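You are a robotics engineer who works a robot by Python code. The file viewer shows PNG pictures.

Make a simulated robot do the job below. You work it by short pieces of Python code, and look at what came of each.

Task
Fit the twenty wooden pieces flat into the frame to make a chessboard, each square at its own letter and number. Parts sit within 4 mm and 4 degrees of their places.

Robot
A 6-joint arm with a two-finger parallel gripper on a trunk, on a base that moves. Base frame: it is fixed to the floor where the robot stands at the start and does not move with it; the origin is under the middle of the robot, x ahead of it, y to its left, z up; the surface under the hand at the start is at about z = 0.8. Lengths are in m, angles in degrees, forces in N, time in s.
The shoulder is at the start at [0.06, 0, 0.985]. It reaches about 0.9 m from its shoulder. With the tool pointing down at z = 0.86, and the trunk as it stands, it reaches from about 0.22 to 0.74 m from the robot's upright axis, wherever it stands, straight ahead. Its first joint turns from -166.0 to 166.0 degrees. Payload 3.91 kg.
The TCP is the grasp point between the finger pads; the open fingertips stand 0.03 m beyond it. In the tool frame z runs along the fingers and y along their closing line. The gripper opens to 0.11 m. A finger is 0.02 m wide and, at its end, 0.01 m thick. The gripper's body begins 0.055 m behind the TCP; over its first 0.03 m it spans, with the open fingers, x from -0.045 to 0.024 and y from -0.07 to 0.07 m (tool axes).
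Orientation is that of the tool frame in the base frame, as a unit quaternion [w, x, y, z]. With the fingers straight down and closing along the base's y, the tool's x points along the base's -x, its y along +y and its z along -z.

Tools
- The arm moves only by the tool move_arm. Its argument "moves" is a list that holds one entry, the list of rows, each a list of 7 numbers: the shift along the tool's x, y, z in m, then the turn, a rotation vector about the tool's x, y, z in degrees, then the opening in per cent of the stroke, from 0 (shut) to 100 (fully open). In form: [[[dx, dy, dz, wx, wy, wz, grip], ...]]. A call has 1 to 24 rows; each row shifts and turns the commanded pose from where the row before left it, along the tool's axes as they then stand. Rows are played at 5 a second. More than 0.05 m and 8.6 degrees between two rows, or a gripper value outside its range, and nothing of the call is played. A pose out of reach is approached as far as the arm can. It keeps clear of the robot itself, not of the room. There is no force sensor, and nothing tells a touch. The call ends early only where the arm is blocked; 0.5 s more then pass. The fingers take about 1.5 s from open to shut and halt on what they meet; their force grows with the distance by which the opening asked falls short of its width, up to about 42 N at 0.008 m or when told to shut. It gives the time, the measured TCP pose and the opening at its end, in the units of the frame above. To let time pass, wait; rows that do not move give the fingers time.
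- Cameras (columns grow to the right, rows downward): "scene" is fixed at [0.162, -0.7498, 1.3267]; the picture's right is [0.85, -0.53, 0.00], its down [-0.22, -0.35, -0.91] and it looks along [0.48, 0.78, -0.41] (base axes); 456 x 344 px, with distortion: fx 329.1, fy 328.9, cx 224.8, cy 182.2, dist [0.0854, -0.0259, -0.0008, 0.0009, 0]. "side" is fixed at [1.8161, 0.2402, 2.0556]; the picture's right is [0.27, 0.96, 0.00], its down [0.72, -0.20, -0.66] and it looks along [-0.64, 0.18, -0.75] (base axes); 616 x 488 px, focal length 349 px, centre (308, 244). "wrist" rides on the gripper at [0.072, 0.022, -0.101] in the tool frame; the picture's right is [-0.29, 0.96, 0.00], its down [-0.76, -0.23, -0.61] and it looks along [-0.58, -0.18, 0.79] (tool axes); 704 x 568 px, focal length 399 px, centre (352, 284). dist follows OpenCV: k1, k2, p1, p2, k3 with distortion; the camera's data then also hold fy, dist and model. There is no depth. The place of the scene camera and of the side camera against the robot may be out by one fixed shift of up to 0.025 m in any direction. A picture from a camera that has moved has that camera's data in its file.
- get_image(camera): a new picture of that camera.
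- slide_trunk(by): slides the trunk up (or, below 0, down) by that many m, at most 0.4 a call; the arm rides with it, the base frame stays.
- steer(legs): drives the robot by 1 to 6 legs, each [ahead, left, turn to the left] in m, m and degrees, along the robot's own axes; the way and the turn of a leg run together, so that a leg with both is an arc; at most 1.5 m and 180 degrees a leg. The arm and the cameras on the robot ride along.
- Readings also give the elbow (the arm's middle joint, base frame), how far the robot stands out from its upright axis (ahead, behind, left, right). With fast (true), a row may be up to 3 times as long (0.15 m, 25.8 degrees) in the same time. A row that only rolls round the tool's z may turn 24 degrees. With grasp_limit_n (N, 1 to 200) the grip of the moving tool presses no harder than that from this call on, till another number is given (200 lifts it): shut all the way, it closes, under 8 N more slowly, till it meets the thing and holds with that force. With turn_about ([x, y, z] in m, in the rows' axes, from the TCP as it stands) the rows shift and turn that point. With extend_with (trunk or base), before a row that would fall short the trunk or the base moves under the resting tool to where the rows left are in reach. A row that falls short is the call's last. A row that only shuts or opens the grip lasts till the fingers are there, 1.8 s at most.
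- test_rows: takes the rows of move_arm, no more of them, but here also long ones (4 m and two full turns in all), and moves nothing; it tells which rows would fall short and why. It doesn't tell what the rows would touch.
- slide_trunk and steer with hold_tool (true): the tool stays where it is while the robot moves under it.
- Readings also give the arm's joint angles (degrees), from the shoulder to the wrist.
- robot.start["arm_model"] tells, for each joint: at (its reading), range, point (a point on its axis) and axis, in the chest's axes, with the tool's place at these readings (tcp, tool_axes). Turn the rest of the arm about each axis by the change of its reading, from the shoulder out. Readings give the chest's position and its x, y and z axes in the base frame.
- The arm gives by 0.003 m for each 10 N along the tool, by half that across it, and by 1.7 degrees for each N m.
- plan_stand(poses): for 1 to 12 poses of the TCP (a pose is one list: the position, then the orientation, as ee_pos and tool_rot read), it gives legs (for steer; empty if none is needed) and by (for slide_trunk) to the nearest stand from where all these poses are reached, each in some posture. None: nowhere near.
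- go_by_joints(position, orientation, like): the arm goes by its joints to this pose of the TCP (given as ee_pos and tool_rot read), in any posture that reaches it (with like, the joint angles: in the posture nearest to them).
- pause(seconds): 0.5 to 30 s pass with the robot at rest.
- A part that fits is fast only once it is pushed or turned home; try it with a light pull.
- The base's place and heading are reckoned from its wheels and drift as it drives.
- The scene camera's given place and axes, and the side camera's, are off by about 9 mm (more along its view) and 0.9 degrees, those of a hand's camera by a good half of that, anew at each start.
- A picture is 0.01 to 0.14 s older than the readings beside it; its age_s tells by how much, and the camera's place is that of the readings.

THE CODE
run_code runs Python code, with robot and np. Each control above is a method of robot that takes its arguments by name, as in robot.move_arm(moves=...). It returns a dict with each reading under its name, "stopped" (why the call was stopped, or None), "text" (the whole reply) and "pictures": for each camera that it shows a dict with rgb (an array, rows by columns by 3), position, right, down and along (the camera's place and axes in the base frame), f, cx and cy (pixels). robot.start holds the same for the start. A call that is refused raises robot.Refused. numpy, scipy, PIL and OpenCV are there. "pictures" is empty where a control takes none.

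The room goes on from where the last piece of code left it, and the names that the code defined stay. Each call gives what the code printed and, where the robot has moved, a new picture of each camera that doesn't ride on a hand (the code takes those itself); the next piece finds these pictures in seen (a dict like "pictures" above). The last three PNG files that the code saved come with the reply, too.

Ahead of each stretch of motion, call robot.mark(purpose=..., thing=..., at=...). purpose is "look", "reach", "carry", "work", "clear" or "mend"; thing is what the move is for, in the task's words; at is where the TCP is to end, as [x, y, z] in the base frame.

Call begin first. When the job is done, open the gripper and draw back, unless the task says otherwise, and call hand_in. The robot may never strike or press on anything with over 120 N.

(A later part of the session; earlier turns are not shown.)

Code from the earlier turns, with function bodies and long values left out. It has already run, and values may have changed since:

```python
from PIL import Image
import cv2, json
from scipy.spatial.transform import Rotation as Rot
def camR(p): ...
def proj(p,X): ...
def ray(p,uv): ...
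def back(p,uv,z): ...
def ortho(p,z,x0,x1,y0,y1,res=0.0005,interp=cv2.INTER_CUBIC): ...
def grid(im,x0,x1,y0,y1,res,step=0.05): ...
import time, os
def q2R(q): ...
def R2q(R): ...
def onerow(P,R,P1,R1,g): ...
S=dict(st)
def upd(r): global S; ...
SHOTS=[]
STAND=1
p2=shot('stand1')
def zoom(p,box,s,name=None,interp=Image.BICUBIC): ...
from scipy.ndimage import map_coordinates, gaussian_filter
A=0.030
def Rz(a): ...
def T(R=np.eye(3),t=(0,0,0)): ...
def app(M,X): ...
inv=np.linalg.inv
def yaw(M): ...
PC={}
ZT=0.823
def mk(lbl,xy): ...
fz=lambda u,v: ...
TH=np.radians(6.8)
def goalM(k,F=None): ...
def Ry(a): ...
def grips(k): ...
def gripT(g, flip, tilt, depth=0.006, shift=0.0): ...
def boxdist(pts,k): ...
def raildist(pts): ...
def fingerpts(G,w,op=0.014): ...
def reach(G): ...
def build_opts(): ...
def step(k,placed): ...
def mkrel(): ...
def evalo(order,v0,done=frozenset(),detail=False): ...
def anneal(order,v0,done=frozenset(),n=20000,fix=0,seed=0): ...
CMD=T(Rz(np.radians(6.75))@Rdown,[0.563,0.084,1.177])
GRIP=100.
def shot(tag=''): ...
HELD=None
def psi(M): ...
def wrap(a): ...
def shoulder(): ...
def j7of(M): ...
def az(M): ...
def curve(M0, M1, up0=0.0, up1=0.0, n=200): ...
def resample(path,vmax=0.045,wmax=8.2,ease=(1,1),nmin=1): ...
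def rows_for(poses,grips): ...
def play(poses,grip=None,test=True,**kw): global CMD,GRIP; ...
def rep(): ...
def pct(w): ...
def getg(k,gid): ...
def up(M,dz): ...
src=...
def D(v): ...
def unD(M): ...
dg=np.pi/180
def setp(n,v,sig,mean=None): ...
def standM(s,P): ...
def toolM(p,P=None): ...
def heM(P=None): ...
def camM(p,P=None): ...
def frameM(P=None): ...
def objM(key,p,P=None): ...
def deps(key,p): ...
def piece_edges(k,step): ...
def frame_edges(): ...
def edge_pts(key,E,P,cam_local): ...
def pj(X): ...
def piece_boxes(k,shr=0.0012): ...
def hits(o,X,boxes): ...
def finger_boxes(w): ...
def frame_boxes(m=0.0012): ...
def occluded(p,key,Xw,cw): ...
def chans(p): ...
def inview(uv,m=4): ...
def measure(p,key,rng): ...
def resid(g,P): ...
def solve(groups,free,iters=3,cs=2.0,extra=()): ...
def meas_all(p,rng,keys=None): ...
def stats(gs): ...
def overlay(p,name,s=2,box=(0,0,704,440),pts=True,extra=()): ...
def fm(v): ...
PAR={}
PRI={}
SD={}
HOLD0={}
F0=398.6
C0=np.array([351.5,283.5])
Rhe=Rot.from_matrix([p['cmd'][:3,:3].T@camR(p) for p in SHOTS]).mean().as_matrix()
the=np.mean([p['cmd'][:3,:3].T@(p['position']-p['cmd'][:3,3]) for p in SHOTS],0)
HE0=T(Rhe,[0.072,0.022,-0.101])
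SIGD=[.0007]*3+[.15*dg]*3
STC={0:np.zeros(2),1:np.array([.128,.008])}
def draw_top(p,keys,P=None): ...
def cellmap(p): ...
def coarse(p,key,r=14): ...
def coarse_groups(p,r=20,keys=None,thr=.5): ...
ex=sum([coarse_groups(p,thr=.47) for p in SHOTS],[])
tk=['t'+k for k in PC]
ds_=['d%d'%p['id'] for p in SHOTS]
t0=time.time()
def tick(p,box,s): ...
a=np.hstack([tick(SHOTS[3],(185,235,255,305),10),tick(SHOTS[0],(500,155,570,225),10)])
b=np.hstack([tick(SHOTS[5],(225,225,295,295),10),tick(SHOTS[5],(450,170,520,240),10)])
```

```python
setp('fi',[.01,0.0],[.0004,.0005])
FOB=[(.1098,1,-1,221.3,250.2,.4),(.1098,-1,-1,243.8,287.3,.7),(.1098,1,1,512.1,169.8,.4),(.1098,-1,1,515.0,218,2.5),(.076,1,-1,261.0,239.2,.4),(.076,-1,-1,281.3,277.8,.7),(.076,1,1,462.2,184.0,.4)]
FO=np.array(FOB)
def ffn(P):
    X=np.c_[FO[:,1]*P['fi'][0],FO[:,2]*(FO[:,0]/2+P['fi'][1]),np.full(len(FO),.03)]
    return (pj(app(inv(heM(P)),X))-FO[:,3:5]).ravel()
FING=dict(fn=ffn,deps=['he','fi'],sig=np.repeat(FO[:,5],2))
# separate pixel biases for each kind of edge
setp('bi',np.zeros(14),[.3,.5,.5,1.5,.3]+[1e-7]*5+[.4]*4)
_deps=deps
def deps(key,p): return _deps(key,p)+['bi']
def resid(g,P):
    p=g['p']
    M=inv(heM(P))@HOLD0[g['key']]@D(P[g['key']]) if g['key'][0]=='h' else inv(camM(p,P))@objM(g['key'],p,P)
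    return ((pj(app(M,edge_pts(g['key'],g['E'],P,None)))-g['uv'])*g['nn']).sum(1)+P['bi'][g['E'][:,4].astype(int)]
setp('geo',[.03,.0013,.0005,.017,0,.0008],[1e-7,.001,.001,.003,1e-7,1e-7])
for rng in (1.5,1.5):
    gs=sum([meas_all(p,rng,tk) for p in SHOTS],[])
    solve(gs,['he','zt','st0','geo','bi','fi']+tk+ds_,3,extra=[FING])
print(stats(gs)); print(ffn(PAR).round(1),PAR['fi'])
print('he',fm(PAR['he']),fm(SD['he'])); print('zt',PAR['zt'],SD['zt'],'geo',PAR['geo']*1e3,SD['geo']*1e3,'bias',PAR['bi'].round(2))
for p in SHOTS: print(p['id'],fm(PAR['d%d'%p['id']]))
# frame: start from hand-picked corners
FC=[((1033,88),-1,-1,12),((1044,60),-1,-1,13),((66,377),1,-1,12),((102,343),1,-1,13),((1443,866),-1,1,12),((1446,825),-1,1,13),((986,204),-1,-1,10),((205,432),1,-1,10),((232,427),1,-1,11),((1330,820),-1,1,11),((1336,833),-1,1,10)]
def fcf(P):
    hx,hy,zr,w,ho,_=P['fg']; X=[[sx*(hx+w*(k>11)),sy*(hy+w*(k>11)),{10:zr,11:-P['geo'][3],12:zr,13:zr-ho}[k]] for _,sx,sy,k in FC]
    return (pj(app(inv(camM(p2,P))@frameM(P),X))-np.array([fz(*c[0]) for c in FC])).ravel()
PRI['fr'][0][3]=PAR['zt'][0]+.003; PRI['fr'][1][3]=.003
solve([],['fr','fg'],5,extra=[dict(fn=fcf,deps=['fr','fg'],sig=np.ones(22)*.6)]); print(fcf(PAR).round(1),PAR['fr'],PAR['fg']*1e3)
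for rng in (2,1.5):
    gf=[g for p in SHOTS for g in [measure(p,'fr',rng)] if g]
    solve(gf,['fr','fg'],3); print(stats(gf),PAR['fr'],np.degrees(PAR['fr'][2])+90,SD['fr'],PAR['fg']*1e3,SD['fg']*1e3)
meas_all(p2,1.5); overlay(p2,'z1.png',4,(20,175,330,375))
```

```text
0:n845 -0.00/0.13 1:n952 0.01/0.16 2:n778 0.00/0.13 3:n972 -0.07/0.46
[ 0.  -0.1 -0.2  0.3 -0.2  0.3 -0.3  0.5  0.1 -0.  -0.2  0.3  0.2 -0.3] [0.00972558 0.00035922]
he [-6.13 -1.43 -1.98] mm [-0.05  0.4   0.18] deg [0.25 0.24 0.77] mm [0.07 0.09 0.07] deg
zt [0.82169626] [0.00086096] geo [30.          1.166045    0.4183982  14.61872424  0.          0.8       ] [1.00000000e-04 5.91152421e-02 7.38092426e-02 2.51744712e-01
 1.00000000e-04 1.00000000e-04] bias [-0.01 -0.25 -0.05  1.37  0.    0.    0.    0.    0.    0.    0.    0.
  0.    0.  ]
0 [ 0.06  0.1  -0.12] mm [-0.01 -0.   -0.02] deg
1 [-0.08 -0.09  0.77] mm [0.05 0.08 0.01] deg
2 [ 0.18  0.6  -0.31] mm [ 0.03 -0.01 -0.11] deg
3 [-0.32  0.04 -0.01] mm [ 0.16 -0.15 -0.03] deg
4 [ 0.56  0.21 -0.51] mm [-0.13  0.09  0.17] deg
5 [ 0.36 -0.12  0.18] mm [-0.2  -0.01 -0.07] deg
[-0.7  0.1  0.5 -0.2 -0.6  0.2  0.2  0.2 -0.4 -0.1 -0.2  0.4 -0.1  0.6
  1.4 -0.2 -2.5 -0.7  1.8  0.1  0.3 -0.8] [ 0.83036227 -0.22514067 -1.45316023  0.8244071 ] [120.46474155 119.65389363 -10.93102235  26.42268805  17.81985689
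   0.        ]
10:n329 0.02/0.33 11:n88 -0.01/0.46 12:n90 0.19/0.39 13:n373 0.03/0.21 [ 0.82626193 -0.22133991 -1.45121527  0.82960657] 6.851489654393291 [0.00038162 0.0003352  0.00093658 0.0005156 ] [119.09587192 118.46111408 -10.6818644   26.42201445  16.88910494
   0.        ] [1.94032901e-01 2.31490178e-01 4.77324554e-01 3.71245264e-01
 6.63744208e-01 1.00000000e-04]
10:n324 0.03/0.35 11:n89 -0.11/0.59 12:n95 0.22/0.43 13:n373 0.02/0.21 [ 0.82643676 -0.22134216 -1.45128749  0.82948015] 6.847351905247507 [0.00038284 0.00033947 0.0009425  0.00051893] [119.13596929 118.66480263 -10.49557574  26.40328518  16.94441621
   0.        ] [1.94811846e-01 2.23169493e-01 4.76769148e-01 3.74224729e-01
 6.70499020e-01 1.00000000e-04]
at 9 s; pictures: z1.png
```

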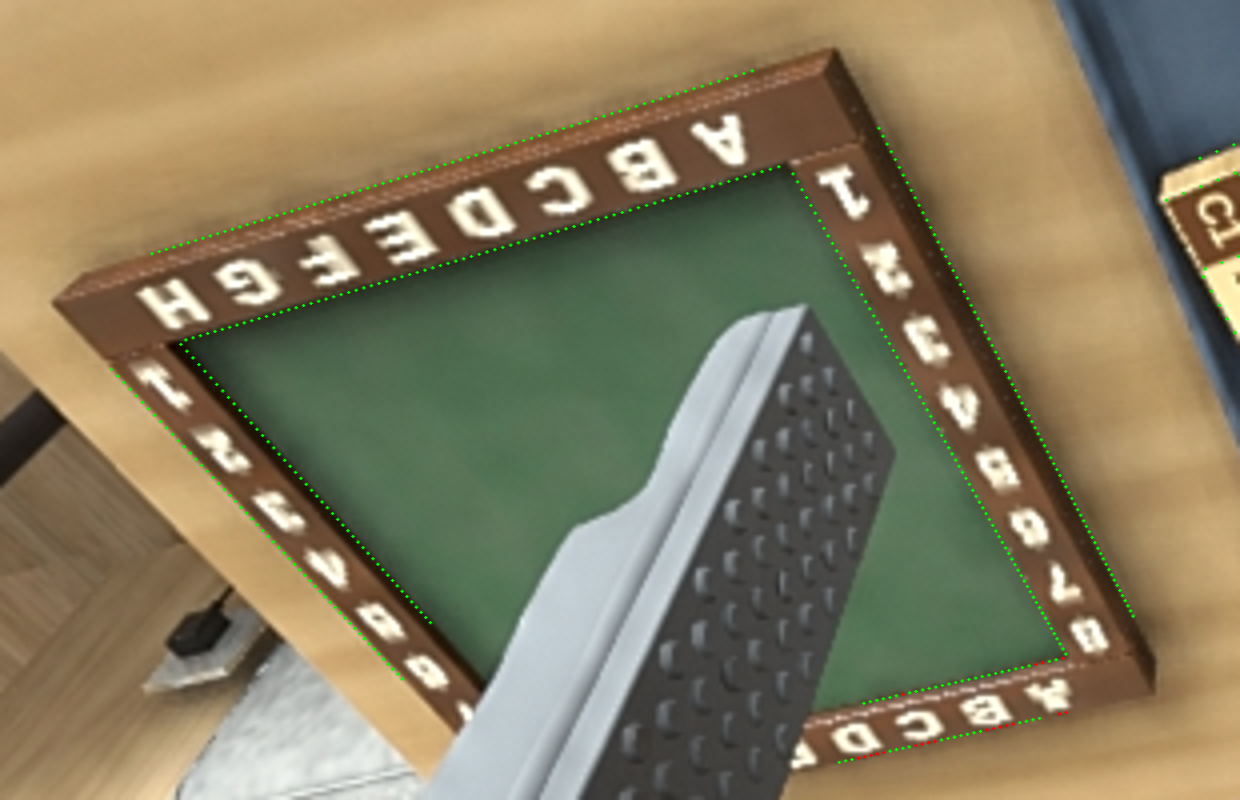

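```python
src2=r'''
def learn_text(p,k):
    q=PC[k]; key='t'+k; M=inv(camM(p))@objM(key,p); ch=chans(p)[0]; rows=[]; res=1e-4; xs=np.arange(-.0125,.0125,res)
    for c in q['cells']:
        c0=(np.array(c)+.5)*A-q['cen']; X,Y=np.meshgrid(xs+c0[0],xs+c0[1]); uv=pj(app(M,np.c_[X.ravel(),Y.ravel(),np.zeros(X.size)])).astype(np.float32).reshape(len(xs),len(xs),2)
        if not inview(uv.reshape(-1,2)).all(): continue
        im=cv2.remap(ch,uv[...,0],uv[...,1],cv2.INTER_CUBIC); lo,hi=np.percentile(im,[4,96]); sm=gaussian_filter(im,2); gy,gx=np.gradient(sm)
        cs,_=cv2.findContours((im>(lo+hi)/2).astype(np.uint8),cv2.RETR_LIST,cv2.CHAIN_APPROX_NONE)
        for cc in cs:
            cc=cc[:,0]
            if len(cc)<40: continue
            n=np.c_[gx[cc[:,1],cc[:,0]],gy[cc[:,1],cc[:,0]]]; mag=np.linalg.norm(n,axis=1); n/=mag[:,None]+1e-12
            for i in range(0,len(cc),16):
                if cc[i].min()<8 or cc[i].max()>len(xs)-9 or n[i-5]@n[(i+5)%len(cc)]<.8 or mag[i]<(hi-lo)/25: continue
                rows.append([(xs[cc[i,0]]+c0[0])/A,(xs[cc[i,1]]+c0[1])/A,*n[i],4])
    if not rows: return 0
    q['text']=np.array(rows); g=measure(p,key,1.0); m=g['E'][:,4]==4; E=g['E'][m].copy()
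    X=edge_pts(key,E,PAR,None); r=((pj(app(M,X))-g['uv'][m])*g['nn'][m]).sum(1)
    sc=((pj(app(M,X+np.c_[E[:,2:4],np.zeros(len(E))]*1e-4))-pj(app(M,X)))*g['nn'][m]).sum(1)/1e-4
    E[:,:2]-=E[:,2:4]*(r/sc/A)[:,None]; q['text']=E[np.abs(r)<.7]; return len(q['text'])
def look(tag=''):
    p=shot(tag); prev=SHOTS[-2]; p['keys']=['fr']+[q['key'] for q in PC.values()]
    setp('d%d'%p['id'],np.zeros(6),SIGD); return p
def to_cmd(Mw,p): return p['cmd']@inv(toolM(p))@Mw
def cmd_of(Mw): return inv(standM(STAND,PAR))@Mw
def line(M0,M1,n=60):
    r=Rot.from_matrix(M0[:3,:3].T@M1[:3,:3]).as_rotvec()
    return [T(M0[:3,:3]@Rot.from_rotvec(r*s).as_matrix(),M0[:3,3]*(1-s)+M1[:3,3]*s) for s in np.linspace(0,1,n)]
def grasp(k,Gp,p,force=20):
    global HELD
    Gw=objM('t'+k,p)@Gp; Gc=to_cmd(Gw,p); print('correction in tool axes',fm(unD(inv(CMD)@Gc)))
    robot.mark(purpose='reach',thing='wooden piece '+'-'.join(PC[k]['labels']),at=Gc[:3,3].tolist())
    dz=CMD[2,3]-Gc[2,3]; poses=[]
    for f,s in [(.5,.78),(.9,.5),(1,.24),(1,.07),(1,0)]:
        M=line(CMD,Gc,11)[int(round(f*10))].copy(); M[2,3]=Gc[2,3]+dz*s; poses.append(M)
    play(poses+[Gc,Gc],[GRIP]*6+[0],grasp_limit_n=force)
    HELD=k; key='h'+k+str(len(SHOTS)); HOLD0[key]=inv(Gp); setp(key,np.zeros(6),[.001,.001,.001,.5*dg,.7*dg,.7*dg]); PC[k]['key']=key; PC[k]['state']='held'
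def holdM(k): key=PC[k]['key']; return HOLD0[key]@D(PAR[key])
def fit(p,free,rngs=(3,1.5,1.2),keys=None,others=(),it=2):
    for rng in rngs:
        gs=meas_all(p,rng,keys); solve(gs+list(others),free,it)
    return stats(gs)
'''
exec(src2)
p=SHOTS[5]
print(fit(p,['d5','tA5'],(1.2,),tk)); print(learn_text(p,'A5')); print(fit(p,['d5','tA5'],(1.2,),tk))
k='A5'; Gp=gripT(getg(k,'NS@1.5'),0,0,depth=0.008)
grasp(k,Gp,p); rep()
p=look('gripped A5'); key=PC[k]['key']
print(fit(p,['d%d'%p['id'],key],keys=[x for x in p['keys'] if x!='fr'])); print('hold',fm(PAR[key]),fm(SD[key])); print('d',fm(PAR['d%d'%p['id']]))
print('piece moved',fm(unD(inv(objM('tA5',p))@objM(key,p))))
overlay(p,'z1.png')
```

```text
0:n165 -0.01/0.21 1:n203 -0.07/0.21 2:n100 0.02/0.38 3:n62 0.40/0.59
199
0:n165 -0.02/0.21 1:n203 -0.06/0.21 2:n98 0.02/0.34 3:n65 0.34/0.51 4:n199 -0.00/0.02
correction in tool axes [-2.71 -2.01 39.12] mm [0.2  0.   0.05] deg
t 11.7 ee [0.6005, 0.3742, 0.8452] ee-cmd mm [ 0.2 -1.3  1.3] rot [0.11 0.06 0.1 ] grip 0.0583 j [-34.2, 60.2, 0.0, 68.0, 0.1, 51.5, -73.5] chest [0.1281, 0.0092, 1.0751]
0:n118 0.04/0.18 1:n135 -0.07/0.20 2:n62 -0.08/0.75 3:n39 0.20/0.29 4:n199 -0.02/0.14
hold [-0.19 -0.19 -0.25] mm [0.18 0.13 0.13] deg [0.09 0.03 0.15] mm [0.16 0.18 0.07] deg
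d [ 0.66 -0.66 -0.18] mm [-0.04 -0.22 -0.09] deg
piece moved [-0.42 -0.93  0.12] mm [ 0.02 -0.08  0.14] deg
at 12 s; pictures: scene, side, z1.png
```

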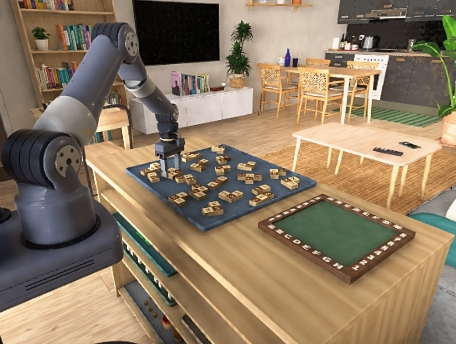

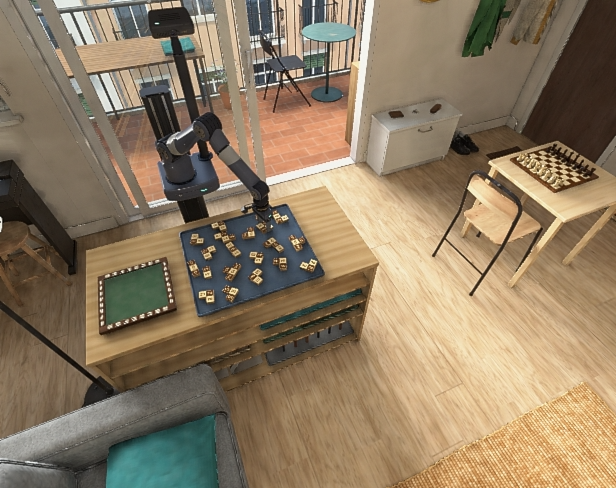

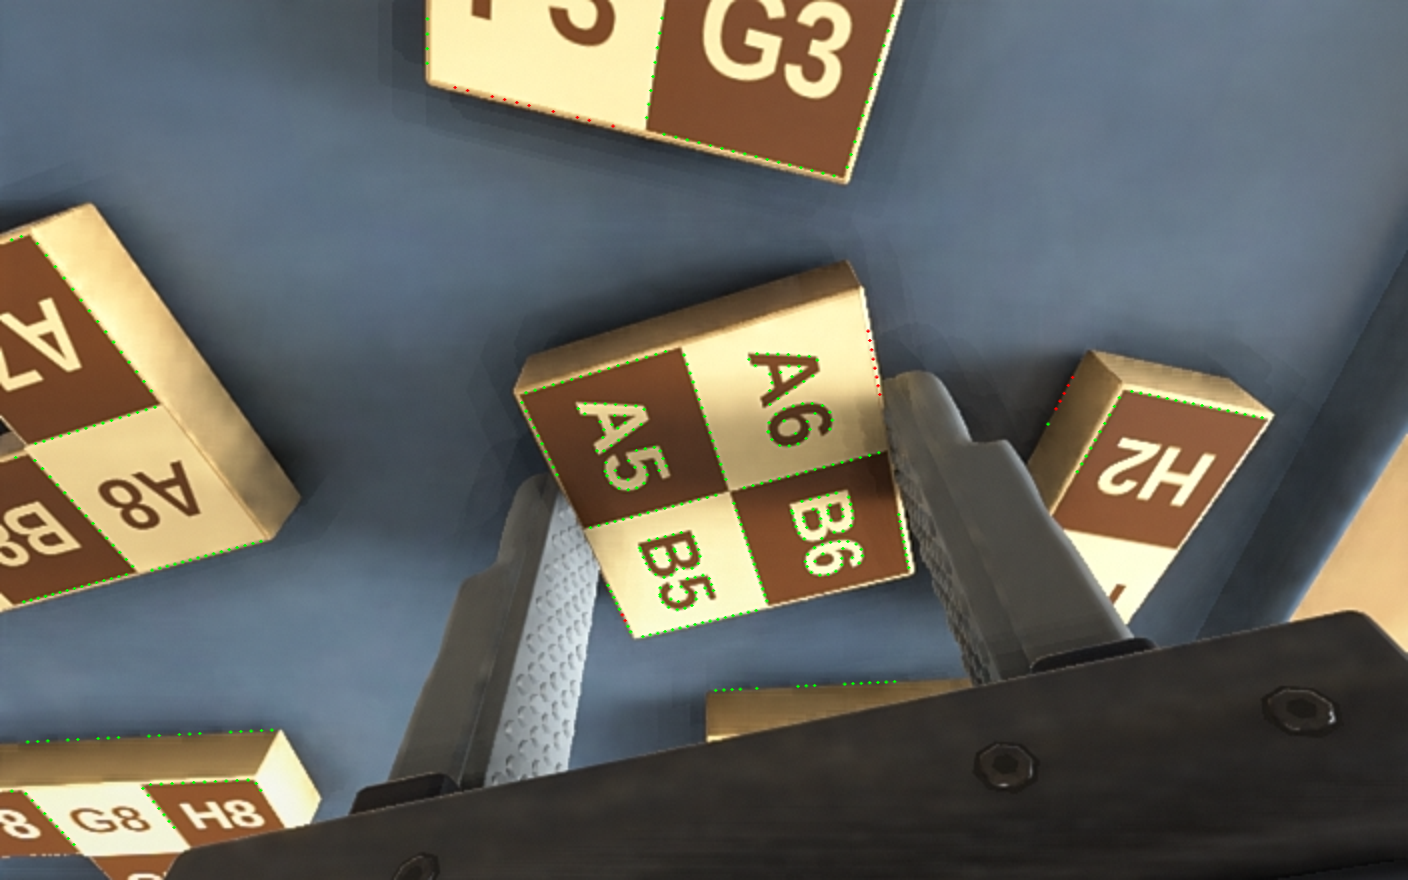

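```python
def goalW(k,off=(0,0,0),dth=0.): return frameM()@T(Rz(dth),[*((PC[k]['cen']/A-4)*PAR['geo'][0]+np.array(off[:2])),off[2]])
def wdist(M):
    w=M[:3,3]-M[:3,2]*.205; return np.linalg.norm(w-np.r_[shoulder(),S['chest position'][2]])
Gw=goalW(k,(0.002,0,0.025))@inv(holdM(k)); Hc=cmd_of(Gw); print(Hc[:3,3],np.degrees(wrap(psi(Hc))),wdist(Hc),np.degrees(j7of(Hc)))
path=curve(CMD,Hc,0.15,0.15)
print([(path[i][:3,3].round(3).tolist(),int(np.degrees(wrap(psi(path[i]))))) for i in (10,20,50,100,130,145,170,190)])
robot.mark(purpose='carry',thing='wooden piece A5-B6',at=cmd_of(goalW(k)@inv(holdM(k)))[:3,3].tolist())
for a,b in [(0,140),(140,200)]:
    play(resample(path[max(a-1,0):b])); rep(); p=look('carry A5'); zoom(p,(0,0,704,440),2,'s%d.png'%p['id'])
```

```text
[ 0.84600317 -0.13050728  0.87672919] -83.27839671827837 0.6767472366961899 70.79482195362523
[([0.602, 0.372, 0.866], 112), ([0.607, 0.361, 0.885], 108), ([0.639, 0.296, 0.934], 83), ([0.724, 0.121, 0.973], 14), ([0.778, 0.01, 0.97], -28), ([0.802, -0.039, 0.96], -47), ([0.832, -0.101, 0.931], -71), ([0.845, -0.127, 0.896], -82)]
t 16.9 ee [0.7927, -0.0218, 0.9654] ee-cmd mm [ 0.3 -1.6  1.1] rot [-0.18  0.22 -0.18] grip 0.0582 j [10.0, 57.6, 0.0, 48.9, -0.4, 73.6, 37.2] chest [0.1289, 0.0086, 1.0744]
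t 19.0 ee [0.8446, -0.1328, 0.8762] ee-cmd mm [-1.4 -2.3 -0.5] rot [-0.18 -0.19 -0.07] grip 0.0582 j [19.2, 77.8, 0.0, 23.9, -0.3, 78.2, 70.9] chest [0.1291, 0.0082, 1.0744]
at 19 s; pictures: scene, side, s7.png, s8.png
```

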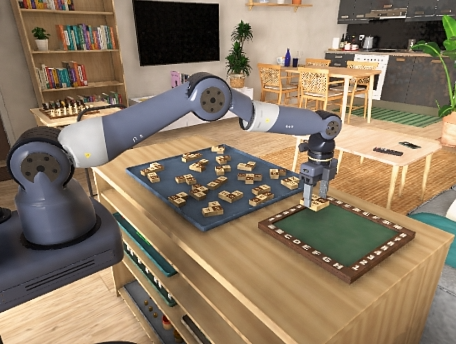

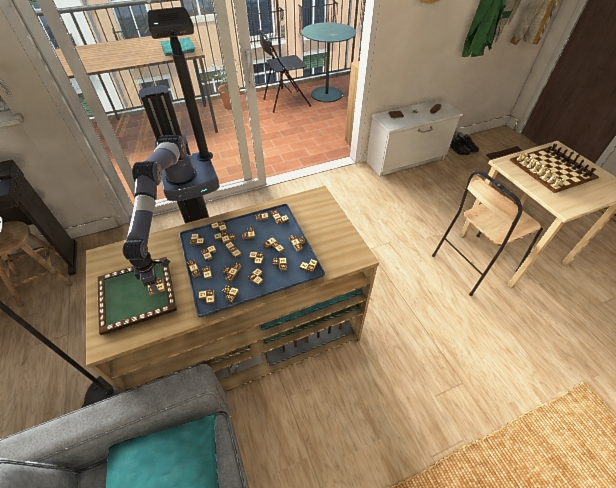

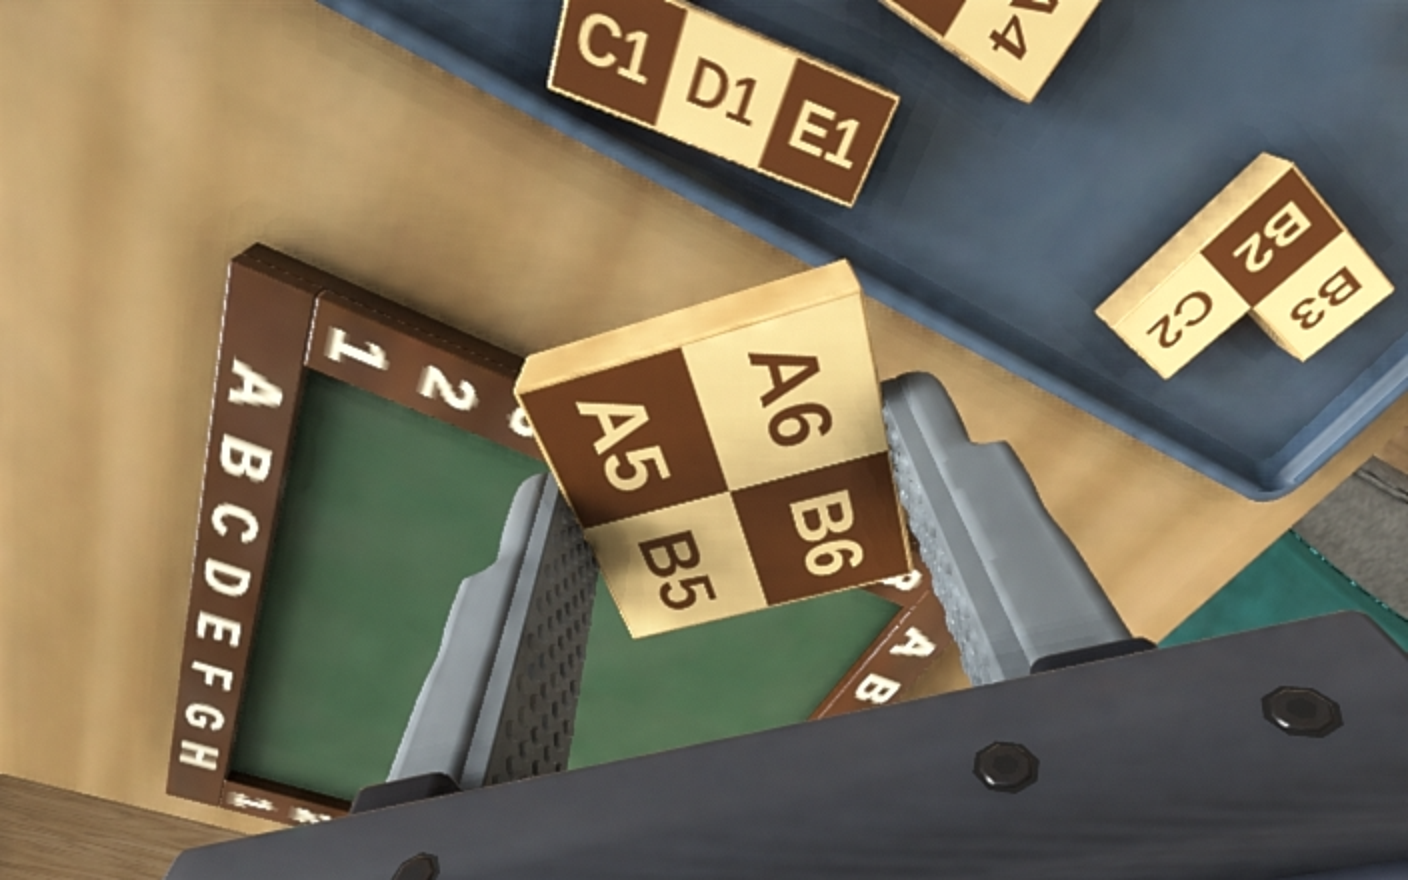

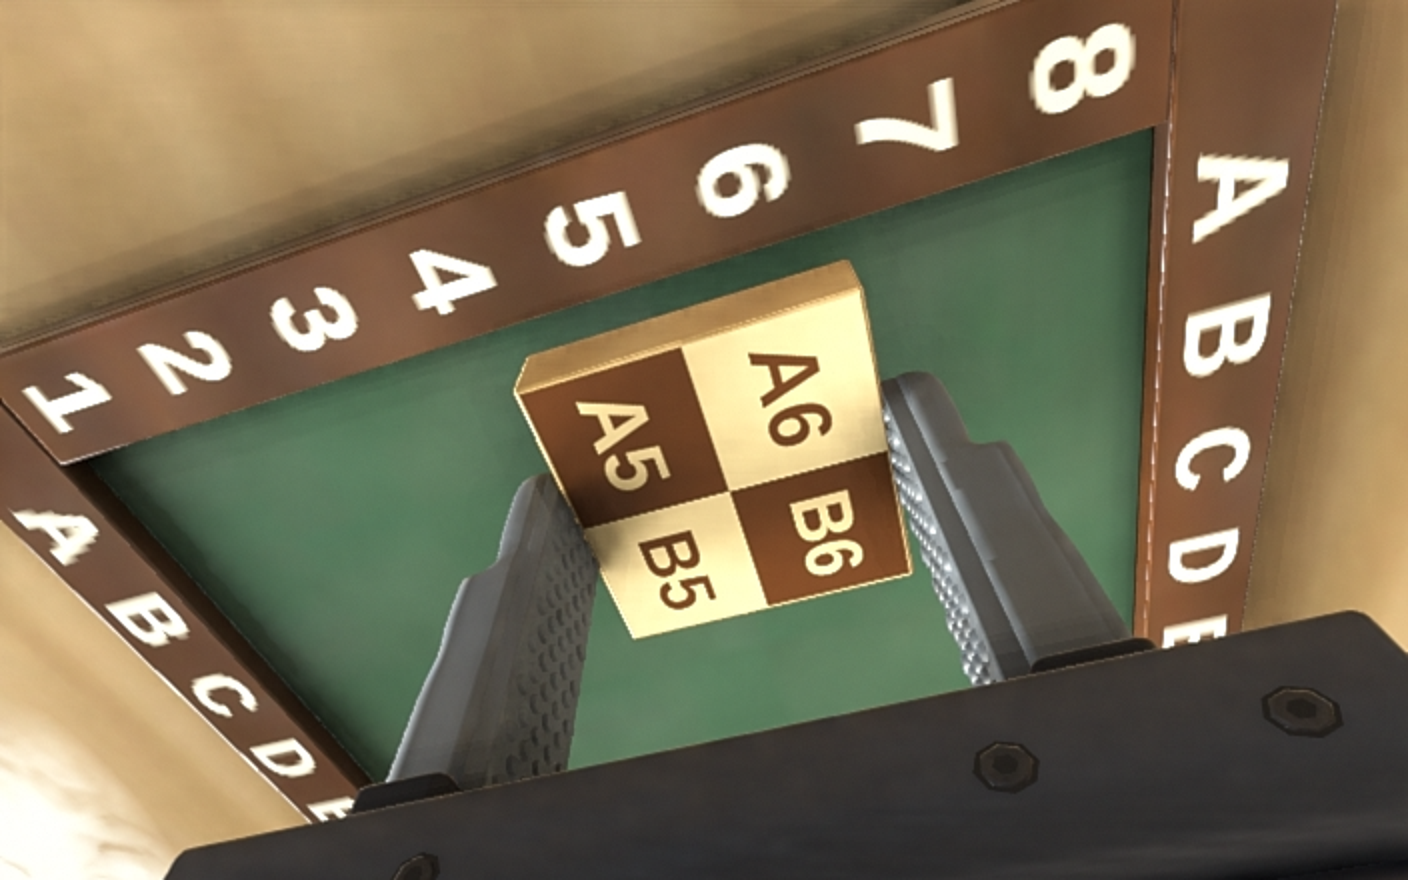

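```python
p=SHOTS[8]
Image.fromarray(tick(p,(530,0,690,130),9)).save('z1.png')
Image.fromarray(tick(p,(0,165,150,315),8)).save('z2.png')
Image.fromarray(np.hstack([tick(SHOTS[7],(100,110,190,230),8),tick(SHOTS[7],(70,320,170,440),8)])).save('z3.png')
```

```text
at 19 s; pictures: z1.png, z2.png, z3.png
```

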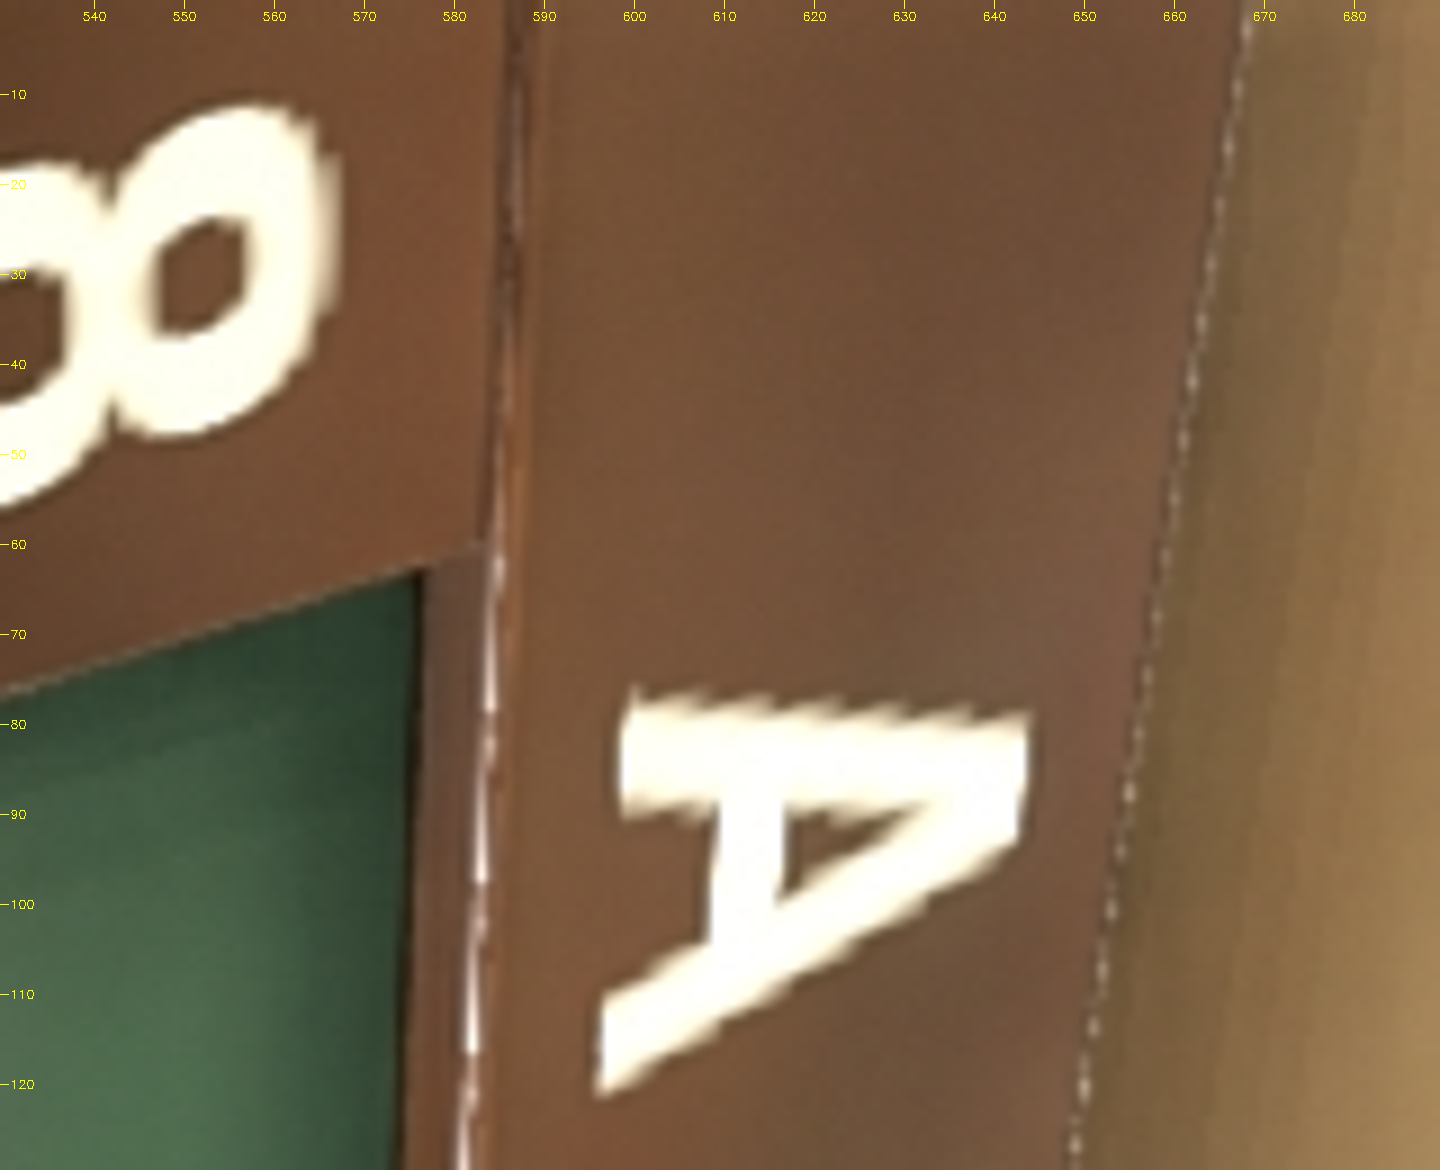

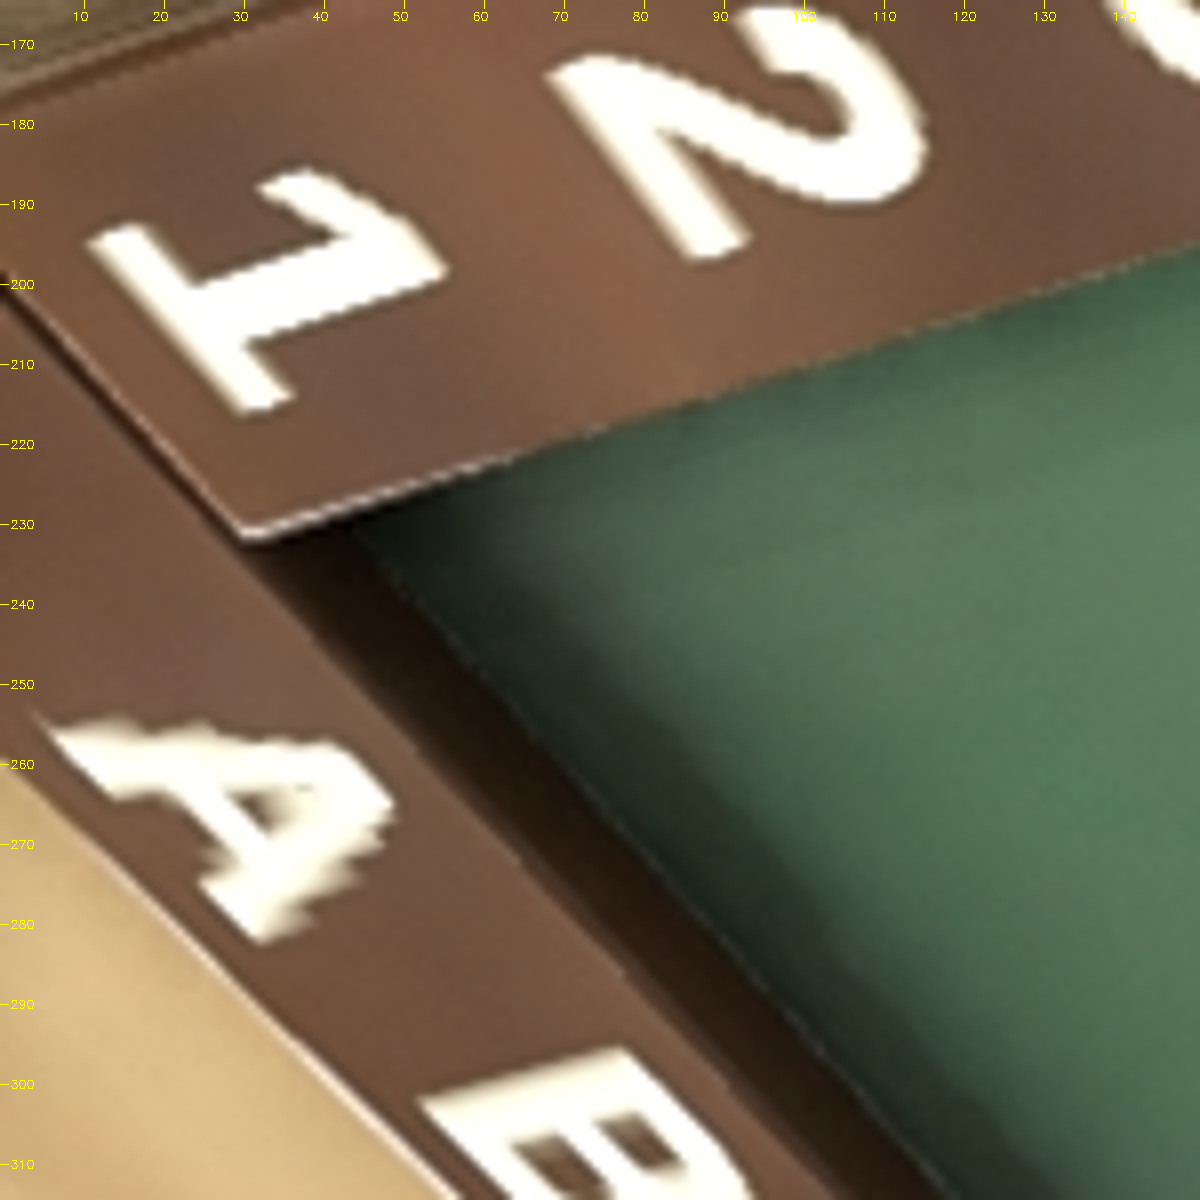

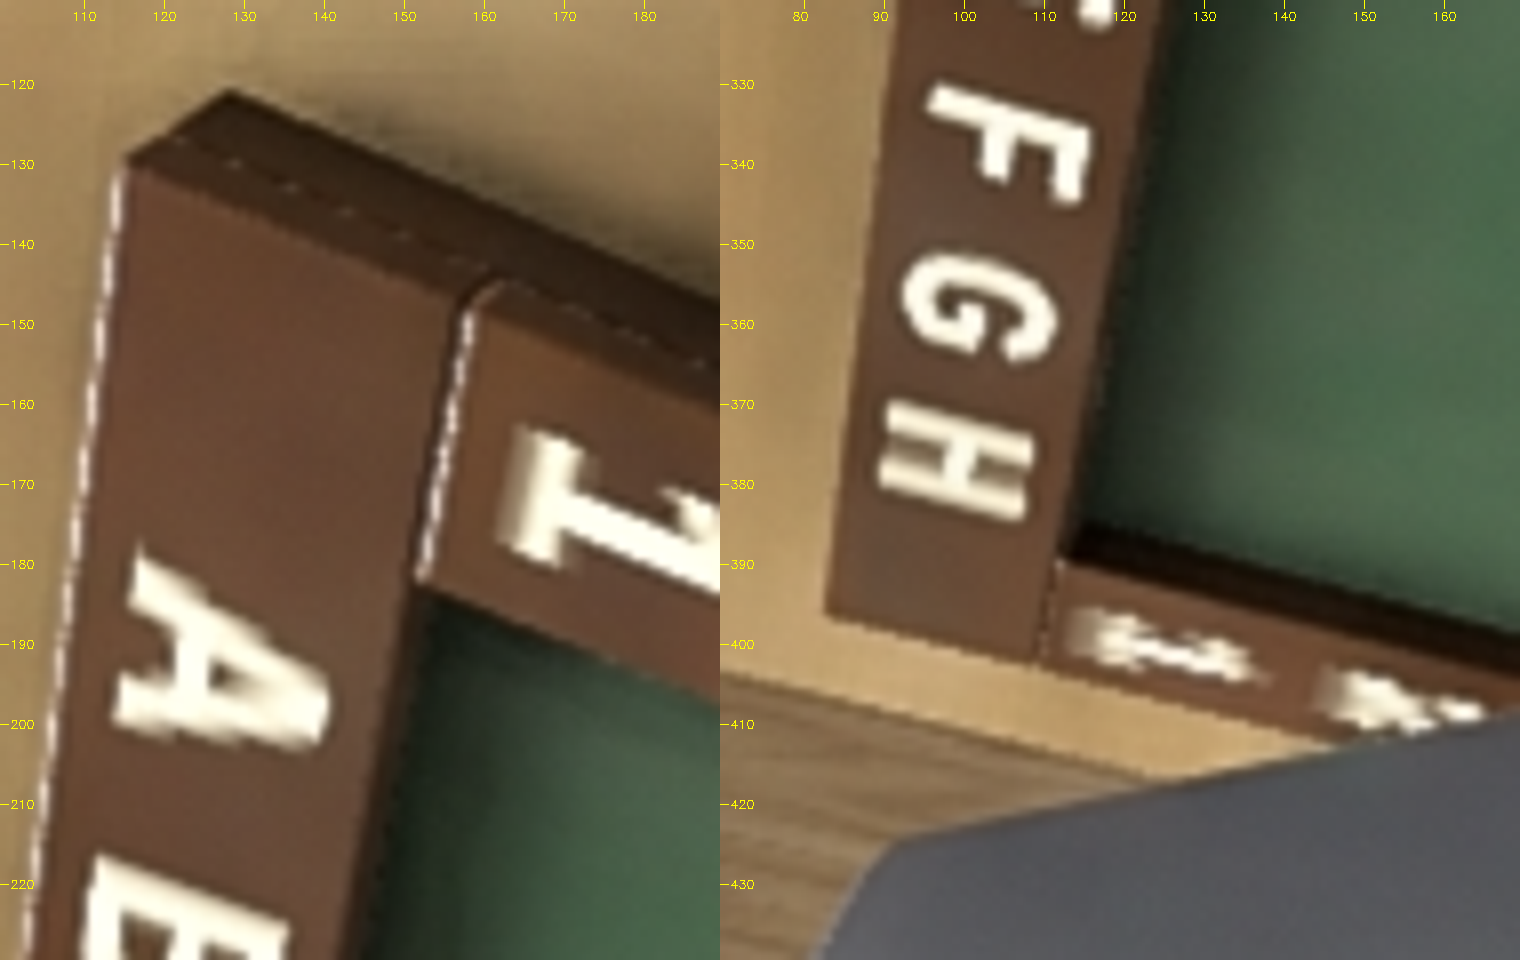

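```python
src=src.replace("""        off=half+np.where(kd>=12,w,0); z=np.select([kd==10,kd==11,kd==12,kd==13],[zr,-P['geo'][3],zr,zr-ho])""",
"""        al=np.arctan(np.abs(E[:,5])) if E.shape[1]>5 else np.zeros(len(E))+.6; ro=.0008*(1-np.cos(al)); rz=.0008*(1-np.sin(al))
        off=half+np.select([kd==10,kd==11,kd>=12],[ro,0,w-ro]); z=np.select([kd==10,kd==11,kd==12,kd==13],[zr-rz,-P['geo'][3],zr-rz,zr-ho+rz])""")
src=src.replace("""    ins=np.select([kd==1,kd==2,kd==3],[gt,gb+ch*.3,gb+ch*.3],0); z=np.select([kd==2,kd==3],[-ch*.3,-h+ch*.3],0)""",
"""    al=np.arctan(np.abs(E[:,5])) if E.shape[1]>5 else np.zeros(len(E))+.6; ro=ch*(1-np.cos(al)); rz=ch*(1-np.sin(al))
    ins=np.select([kd==1,kd==2,kd==3],[gt,gb+ro,gb+ro],0); z=np.select([kd==2,kd==3],[-rz,-h+rz],0)""")
src=src.replace("E,X,uv,face=E[ok],X[ok],uv[ok],face[ok]; kd=E[:,4]","E,face=np.c_[E[ok],face[ok]],face[ok]; X=edge_pts(key,E,PAR,cl); uv=pj(app(M,X)); kd=E[:,4]")
src=src.replace("d=['he','geo']","d=['he','geo','bi']").replace("+g['bs']*P['geo'][4]","+P['bi'][g['E'][:,4].astype(int)]")
src=src.replace("(R-G)/(R+G+.1),im.mean(2))","(R-G)/(R+G+.03),lin.mean(2)*2)").replace("(R-Bc)/(R+Bc+.1)","(R-Bc)")
src=src.replace("p['g']=[g for g in (measure(p,k,rng) for k in (keys or p['keys'])) if g]; return p['g']",
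"p['g']=[g for g in (measure(p,k,rng) for k in (keys or p['keys'])) if g]\n    p['L']=letters(p) if 'fr' in (keys or p['keys']) else []\n    return p['g']+p['L']")
src=src.replace("def stats(gs):\n","def stats(gs):\n    L=[g for g in gs if 'fn' in g]; gs=[g for g in gs if 'fn' not in g]\n").replace("for k in np.unique(kd))","for k in np.unique(kd))+(' L:n%d %.2f'%(len(np.concatenate([g['fn'](PAR) for g in L]))//2,np.sqrt(np.mean(np.concatenate([g['fn'](PAR) for g in L])**2))) if L else '')")
src+=r'''
LN=np.array([[(i-3.5)*.03,s*.133] for s in(-1,1) for i in range(8)]+[[s*.133,(i-3.5)*.03] for s in(-1,1) for i in range(8)])
def letters(p):
    C=camM(p); Mo=frameM(); M=inv(C)@Mo; zr=PAR['fg'][2]; xs=np.arange(-.0102,.01021,.0002); ids=[];uvs=[];sg=[]
    if 'bl' not in p: p['bl']=p['rgb'][...,2].astype(np.float32)/255*.5+p['rgb'][...,1].astype(np.float32)/255*.5
    b=np.array([[x,y,0] for x in np.linspace(-.01,.01,5) for y in np.linspace(-.01,.01,5)])
    Xb=(np.c_[LN,np.full(32,zr+.0005)][:,None]+b[None]); Xc=app(M,Xb.reshape(-1,3)); bad=Xc[:,2]<.04; Xc[bad,2]=1
    ok=(inview(pj(Xc),1)&~bad&~occluded(p,'fr',app(Mo,Xb.reshape(-1,3)),C[:3,3])).reshape(32,-1).all(1)
    for i in np.nonzero(ok)[0]:
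        X,Y=np.meshgrid(xs+LN[i,0],xs+LN[i,1]); uv=pj(app(M,np.c_[X.ravel(),Y.ravel(),np.full(X.size,zr)])).astype(np.float32).reshape(len(xs),len(xs),2)
        im=cv2.remap(p['bl'],uv[...,0],uv[...,1],cv2.INTER_CUBIC); lo,hi=np.percentile(im,[25,96])
        if hi-lo<.2: continue
        w=np.clip(((im-lo)/(hi-lo)-.35)/.45,0,1); n,lab,stt,_=cv2.connectedComponentsWithStats((w>0).astype(np.uint8))
        j=1+stt[1:,4].argmax(); m=lab==j
        if m[0].any() or m[-1].any() or m[:,0].any() or m[:,-1].any(): continue
        w=w*m; c=[(w*X).sum()/w.sum(),(w*Y).sum()/w.sum(),zr]; ids.append(i); uvs.append(pj(app(M,[c]))[0]); sg.append(.3)
    if not ids: return []
    ids=np.array(ids); uvs=np.array(uvs)
    def fn(P): return (pj(app(inv(camM(p,P))@frameM(P),np.c_[LN[ids]+np.array([P['L%d'%i] for i in ids]),np.full(len(ids),P['fg'][2])]))-uvs).ravel()
    return [dict(fn=fn,deps=deps('fr',p)+['L%d'%i for i in ids],sig=np.repeat(sg,2),ids=ids,p=p)]
'''
exec(src)
src2=src2.replace("q['text']=E[np.abs(r)<.7]","q['text']=E[np.abs(r)<.7][:,:5]"); exec(src2)
LK=['L%d'%i for i in range(32)]
for l in LK: setp(l,[0,0],.0015)
for p in SHOTS: p.pop('ch',None)
setp('geo',[.03,.0012,.0004,.015,0,.0008],[1e-7,.001,.001,.003,1e-7,.0005]); PAR['bi'][3]=0
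# corners picked by hand in the two close pictures, to start from
FC2=[(7,(128.5,121),-1,-1,13),(7,(114,129.5),-1,-1,12),(7,(152,182.5),-1,-1,10),(7,(82.5,396.5),1,-1,12),(7,(112,389),1,-1,10),(7,(116,384.5),1,-1,11),(8,(30,233),-1,-1,10),(8,(583.5,60.5),-1,1,10)]
def fcf2(P):
    hx,hy,zr,w,ho,_=P['fg']
    return np.concatenate([pj(app(inv(camM(SHOTS[i],P))@frameM(P),[[sx*(hx+w*(k>11)),sy*(hy+w*(k>11)),{10:zr,11:-P['geo'][3],12:zr,13:zr-ho}[k]]]))[0]-uv for i,uv,sx,sy,k in FC2])
PRI['fr'][1][3]=.02; PAR['fg'][:]=[.1205,.1205,-.009,.025,.017,0]
exs=[dict(fn=fcf,deps=['fr','fg'],sig=np.ones(22)*1.),dict(fn=fcf2,deps=['fr','fg','d7','d8'],sig=np.ones(16)*.8)]
solve([],['fr','fg','d7','d8'],6,extra=exs); print(fcf2(PAR).round(1),PAR['fr'],PAR['fg']*1e3)
def fullBA(shots,rngs=(2,1.5),extra=(),more=(),quiet=False,fixed=()):
    for rng in rngs:
        gs=sum([meas_all(p,rng) for p in shots],[]) if rng else sum([p['g']+p['L'] for p in shots],[])
        free=sorted({d for g in gs for d in g['deps']}|{'fi'}|set(more)); free=[f for f in free if f not in fixed]
        solve(gs,free,2,extra=[FING]+list(extra))
    if quiet: return gs
    print(stats(gs)); print('he',fm(PAR['he']),fm(SD['he'])); print('zt',PAR['zt'],'geo',(PAR['geo']*1e3).round(2),'bias',PAR['bi'].round(2))
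    print('frame',PAR['fr'].round(4),np.degrees(PAR['fr'][2])+90,(PAR['fg']*1e3).round(2),(SD['fg']*1e3).round(2))
    return gs
t0=time.time(); gs=fullBA(SHOTS,(3,2,1.5,1.5)); print(time.time()-t0)
for p in SHOTS: print(p['id'],fm(PAR['d%d'%p['id']]),stats(p['g']+p['L']))
print((np.array([PAR[l] for l in LK])*1e3).round(1).tolist()); print(fm(PAR[PC['A5']['key']]))
overlay(SHOTS[8],'z1.png');overlay(SHOTS[7],'z2.png')
```

```text
[-0.3 -0.5  0.8 -0.2 -0.1  0.6 -0.3  0.2  0.3  0.2 -0.9 -0.3  0.2 -0.1
 -0.1 -0.3] [ 0.82706805 -0.22186215 -1.45167473  0.82800885] [118.84709498 119.16971649  -9.01580829  25.6265118   18.33427435
   0.        ]
0:n1134 0.00/0.14 1:n1227 0.01/0.15 2:n959 -0.01/0.15 3:n1267 -0.01/0.21 4:n796 0.01/0.10 10:n433 -0.00/0.26 11:n251 -0.05/0.36 12:n236 0.08/0.27 13:n425 0.04/0.23 L:n49 0.08
he [-5.93 -1.53 -3.01] mm [-0.13  0.31  0.19] deg [0.19 0.2  0.47] mm [0.06 0.07 0.06] deg
zt [0.82231729] geo [30.    1.15  0.43 15.22  0.    0.77] bias [-0.   -0.27 -0.11  0.37  0.02  0.    0.    0.    0.    0.   -0.11  0.2
 -0.17  0.42]
frame [ 0.8268 -0.2234 -1.4534  0.8292] 6.724349908962438 [120.3  119.62  -8.99  25.56  18.61   0.  ] [0.25 0.19 0.28 0.11 0.38 0.  ]
15.088750123977661
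0 [ 0.08  0.12 -0.19] mm [-0.02  0.02 -0.01] deg 0:n52 -0.01/0.07 1:n50 0.00/0.16 2:n64 0.00/0.10 3:n83 -0.06/0.25 10:n58 0.01/0.18 13:n60 -0.06/0.26 L:n4 0.11
1 [-0.09 -0.1   0.93] mm [0.01 0.1  0.  ] deg 0:n93 -0.01/0.06 1:n90 0.03/0.15 2:n79 -0.02/0.08 3:n144 -0.02/0.22 10:n94 0.02/0.23 11:n4 -0.13/0.19 13:n92 0.13/0.26 L:n6 0.07
2 [ 0.53  0.54 -0.5 ] mm [ 0.04 -0.   -0.09] deg 0:n162 0.01/0.11 1:n147 0.05/0.15 2:n160 -0.01/0.11 3:n191 -0.04/0.24 10:n156 0.03/0.30 11:n80 -0.19/0.62 12:n89 0.11/0.25 13:n156 -0.10/0.27 L:n17 0.08
3 [-0.19 -0.13  0.22] mm [ 0.13 -0.12 -0.01] deg 0:n205 -0.00/0.12 1:n235 0.02/0.14 2:n217 -0.01/0.15 3:n328 -0.03/0.20 10:n16 -0.28/0.41 11:n5 0.69/1.02 12:n6 -0.45/0.67 13:n62 0.07/0.16 L:n2 0.04
4 [ 0.53  0.29 -0.24] mm [-0.16  0.16  0.18] deg 0:n167 0.00/0.18 1:n224 -0.00/0.15 2:n156 0.01/0.13 3:n236 -0.01/0.22
5 [0.27 0.11 0.35] mm [-0.28  0.12 -0.05] deg 0:n166 -0.01/0.21 1:n201 -0.02/0.17 2:n96 0.07/0.27 3:n160 0.07/0.21 4:n199 0.02/0.04
6 [ 0.6  -0.44  0.04] mm [-0.11 -0.08 -0.06] deg 0:n118 0.05/0.16 1:n136 -0.02/0.15 2:n70 -0.11/0.32 3:n101 0.00/0.18 4:n199 0.00/0.14
7 [ 0.33  0.03 -0.42] mm [ 0.15 -0.01  0.08] deg 0:n107 -0.03/0.18 1:n109 0.03/0.17 2:n82 -0.03/0.31 3:n24 -0.01/0.15 4:n199 -0.02/0.15 10:n32 -0.07/0.27 11:n105 -0.06/0.29 12:n82 0.01/0.27 13:n19 0.10/0.14 L:n10 0.08
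8 [ 0.38  0.3  -0.18] mm [ 0.13 -0.15 -0.04] deg 0:n64 -0.03/0.17 1:n35 0.06/0.10 2:n35 -0.09/0.38 4:n199 0.02/0.16 10:n77 0.02/0.28 11:n57 0.07/0.27 12:n59 0.13/0.33 13:n36 -0.04/0.11 L:n10 0.08
[[-0.1, -0.2], [-0.6, 0.3], [-1.0, 0.2], [-0.6, 0.5], [-1.3, 0.4], [-1.5, 1.7], [-0.5, 0.2], [-0.1, 0.5], [-0.2, -0.6], [-0.7, -0.0], [-0.9, 0.3], [0.0, 0.0], [0.0, 0.0], [0.0, 0.0], [0.0, 0.0], [0.0, 0.0], [-0.1, -0.5], [-0.1, -0.1], [0.3, 0.4], [0.6, 0.1], [-0.2, 0.6], [-0.4, 0.3], [0.1, 2.2], [-0.2, 0.3], [0.0, 0.0], [-0.2, -0.2], [0.0, 0.0], [0.0, 0.0], [0.0, 0.0], [0.0, 0.0], [0.0, 0.0], [0.0, 0.0]]
[-0.64 -0.08  0.45] mm [ 0.05 -0.04  0.06] deg
at 19 s; pictures: z1.png, z2.png
```

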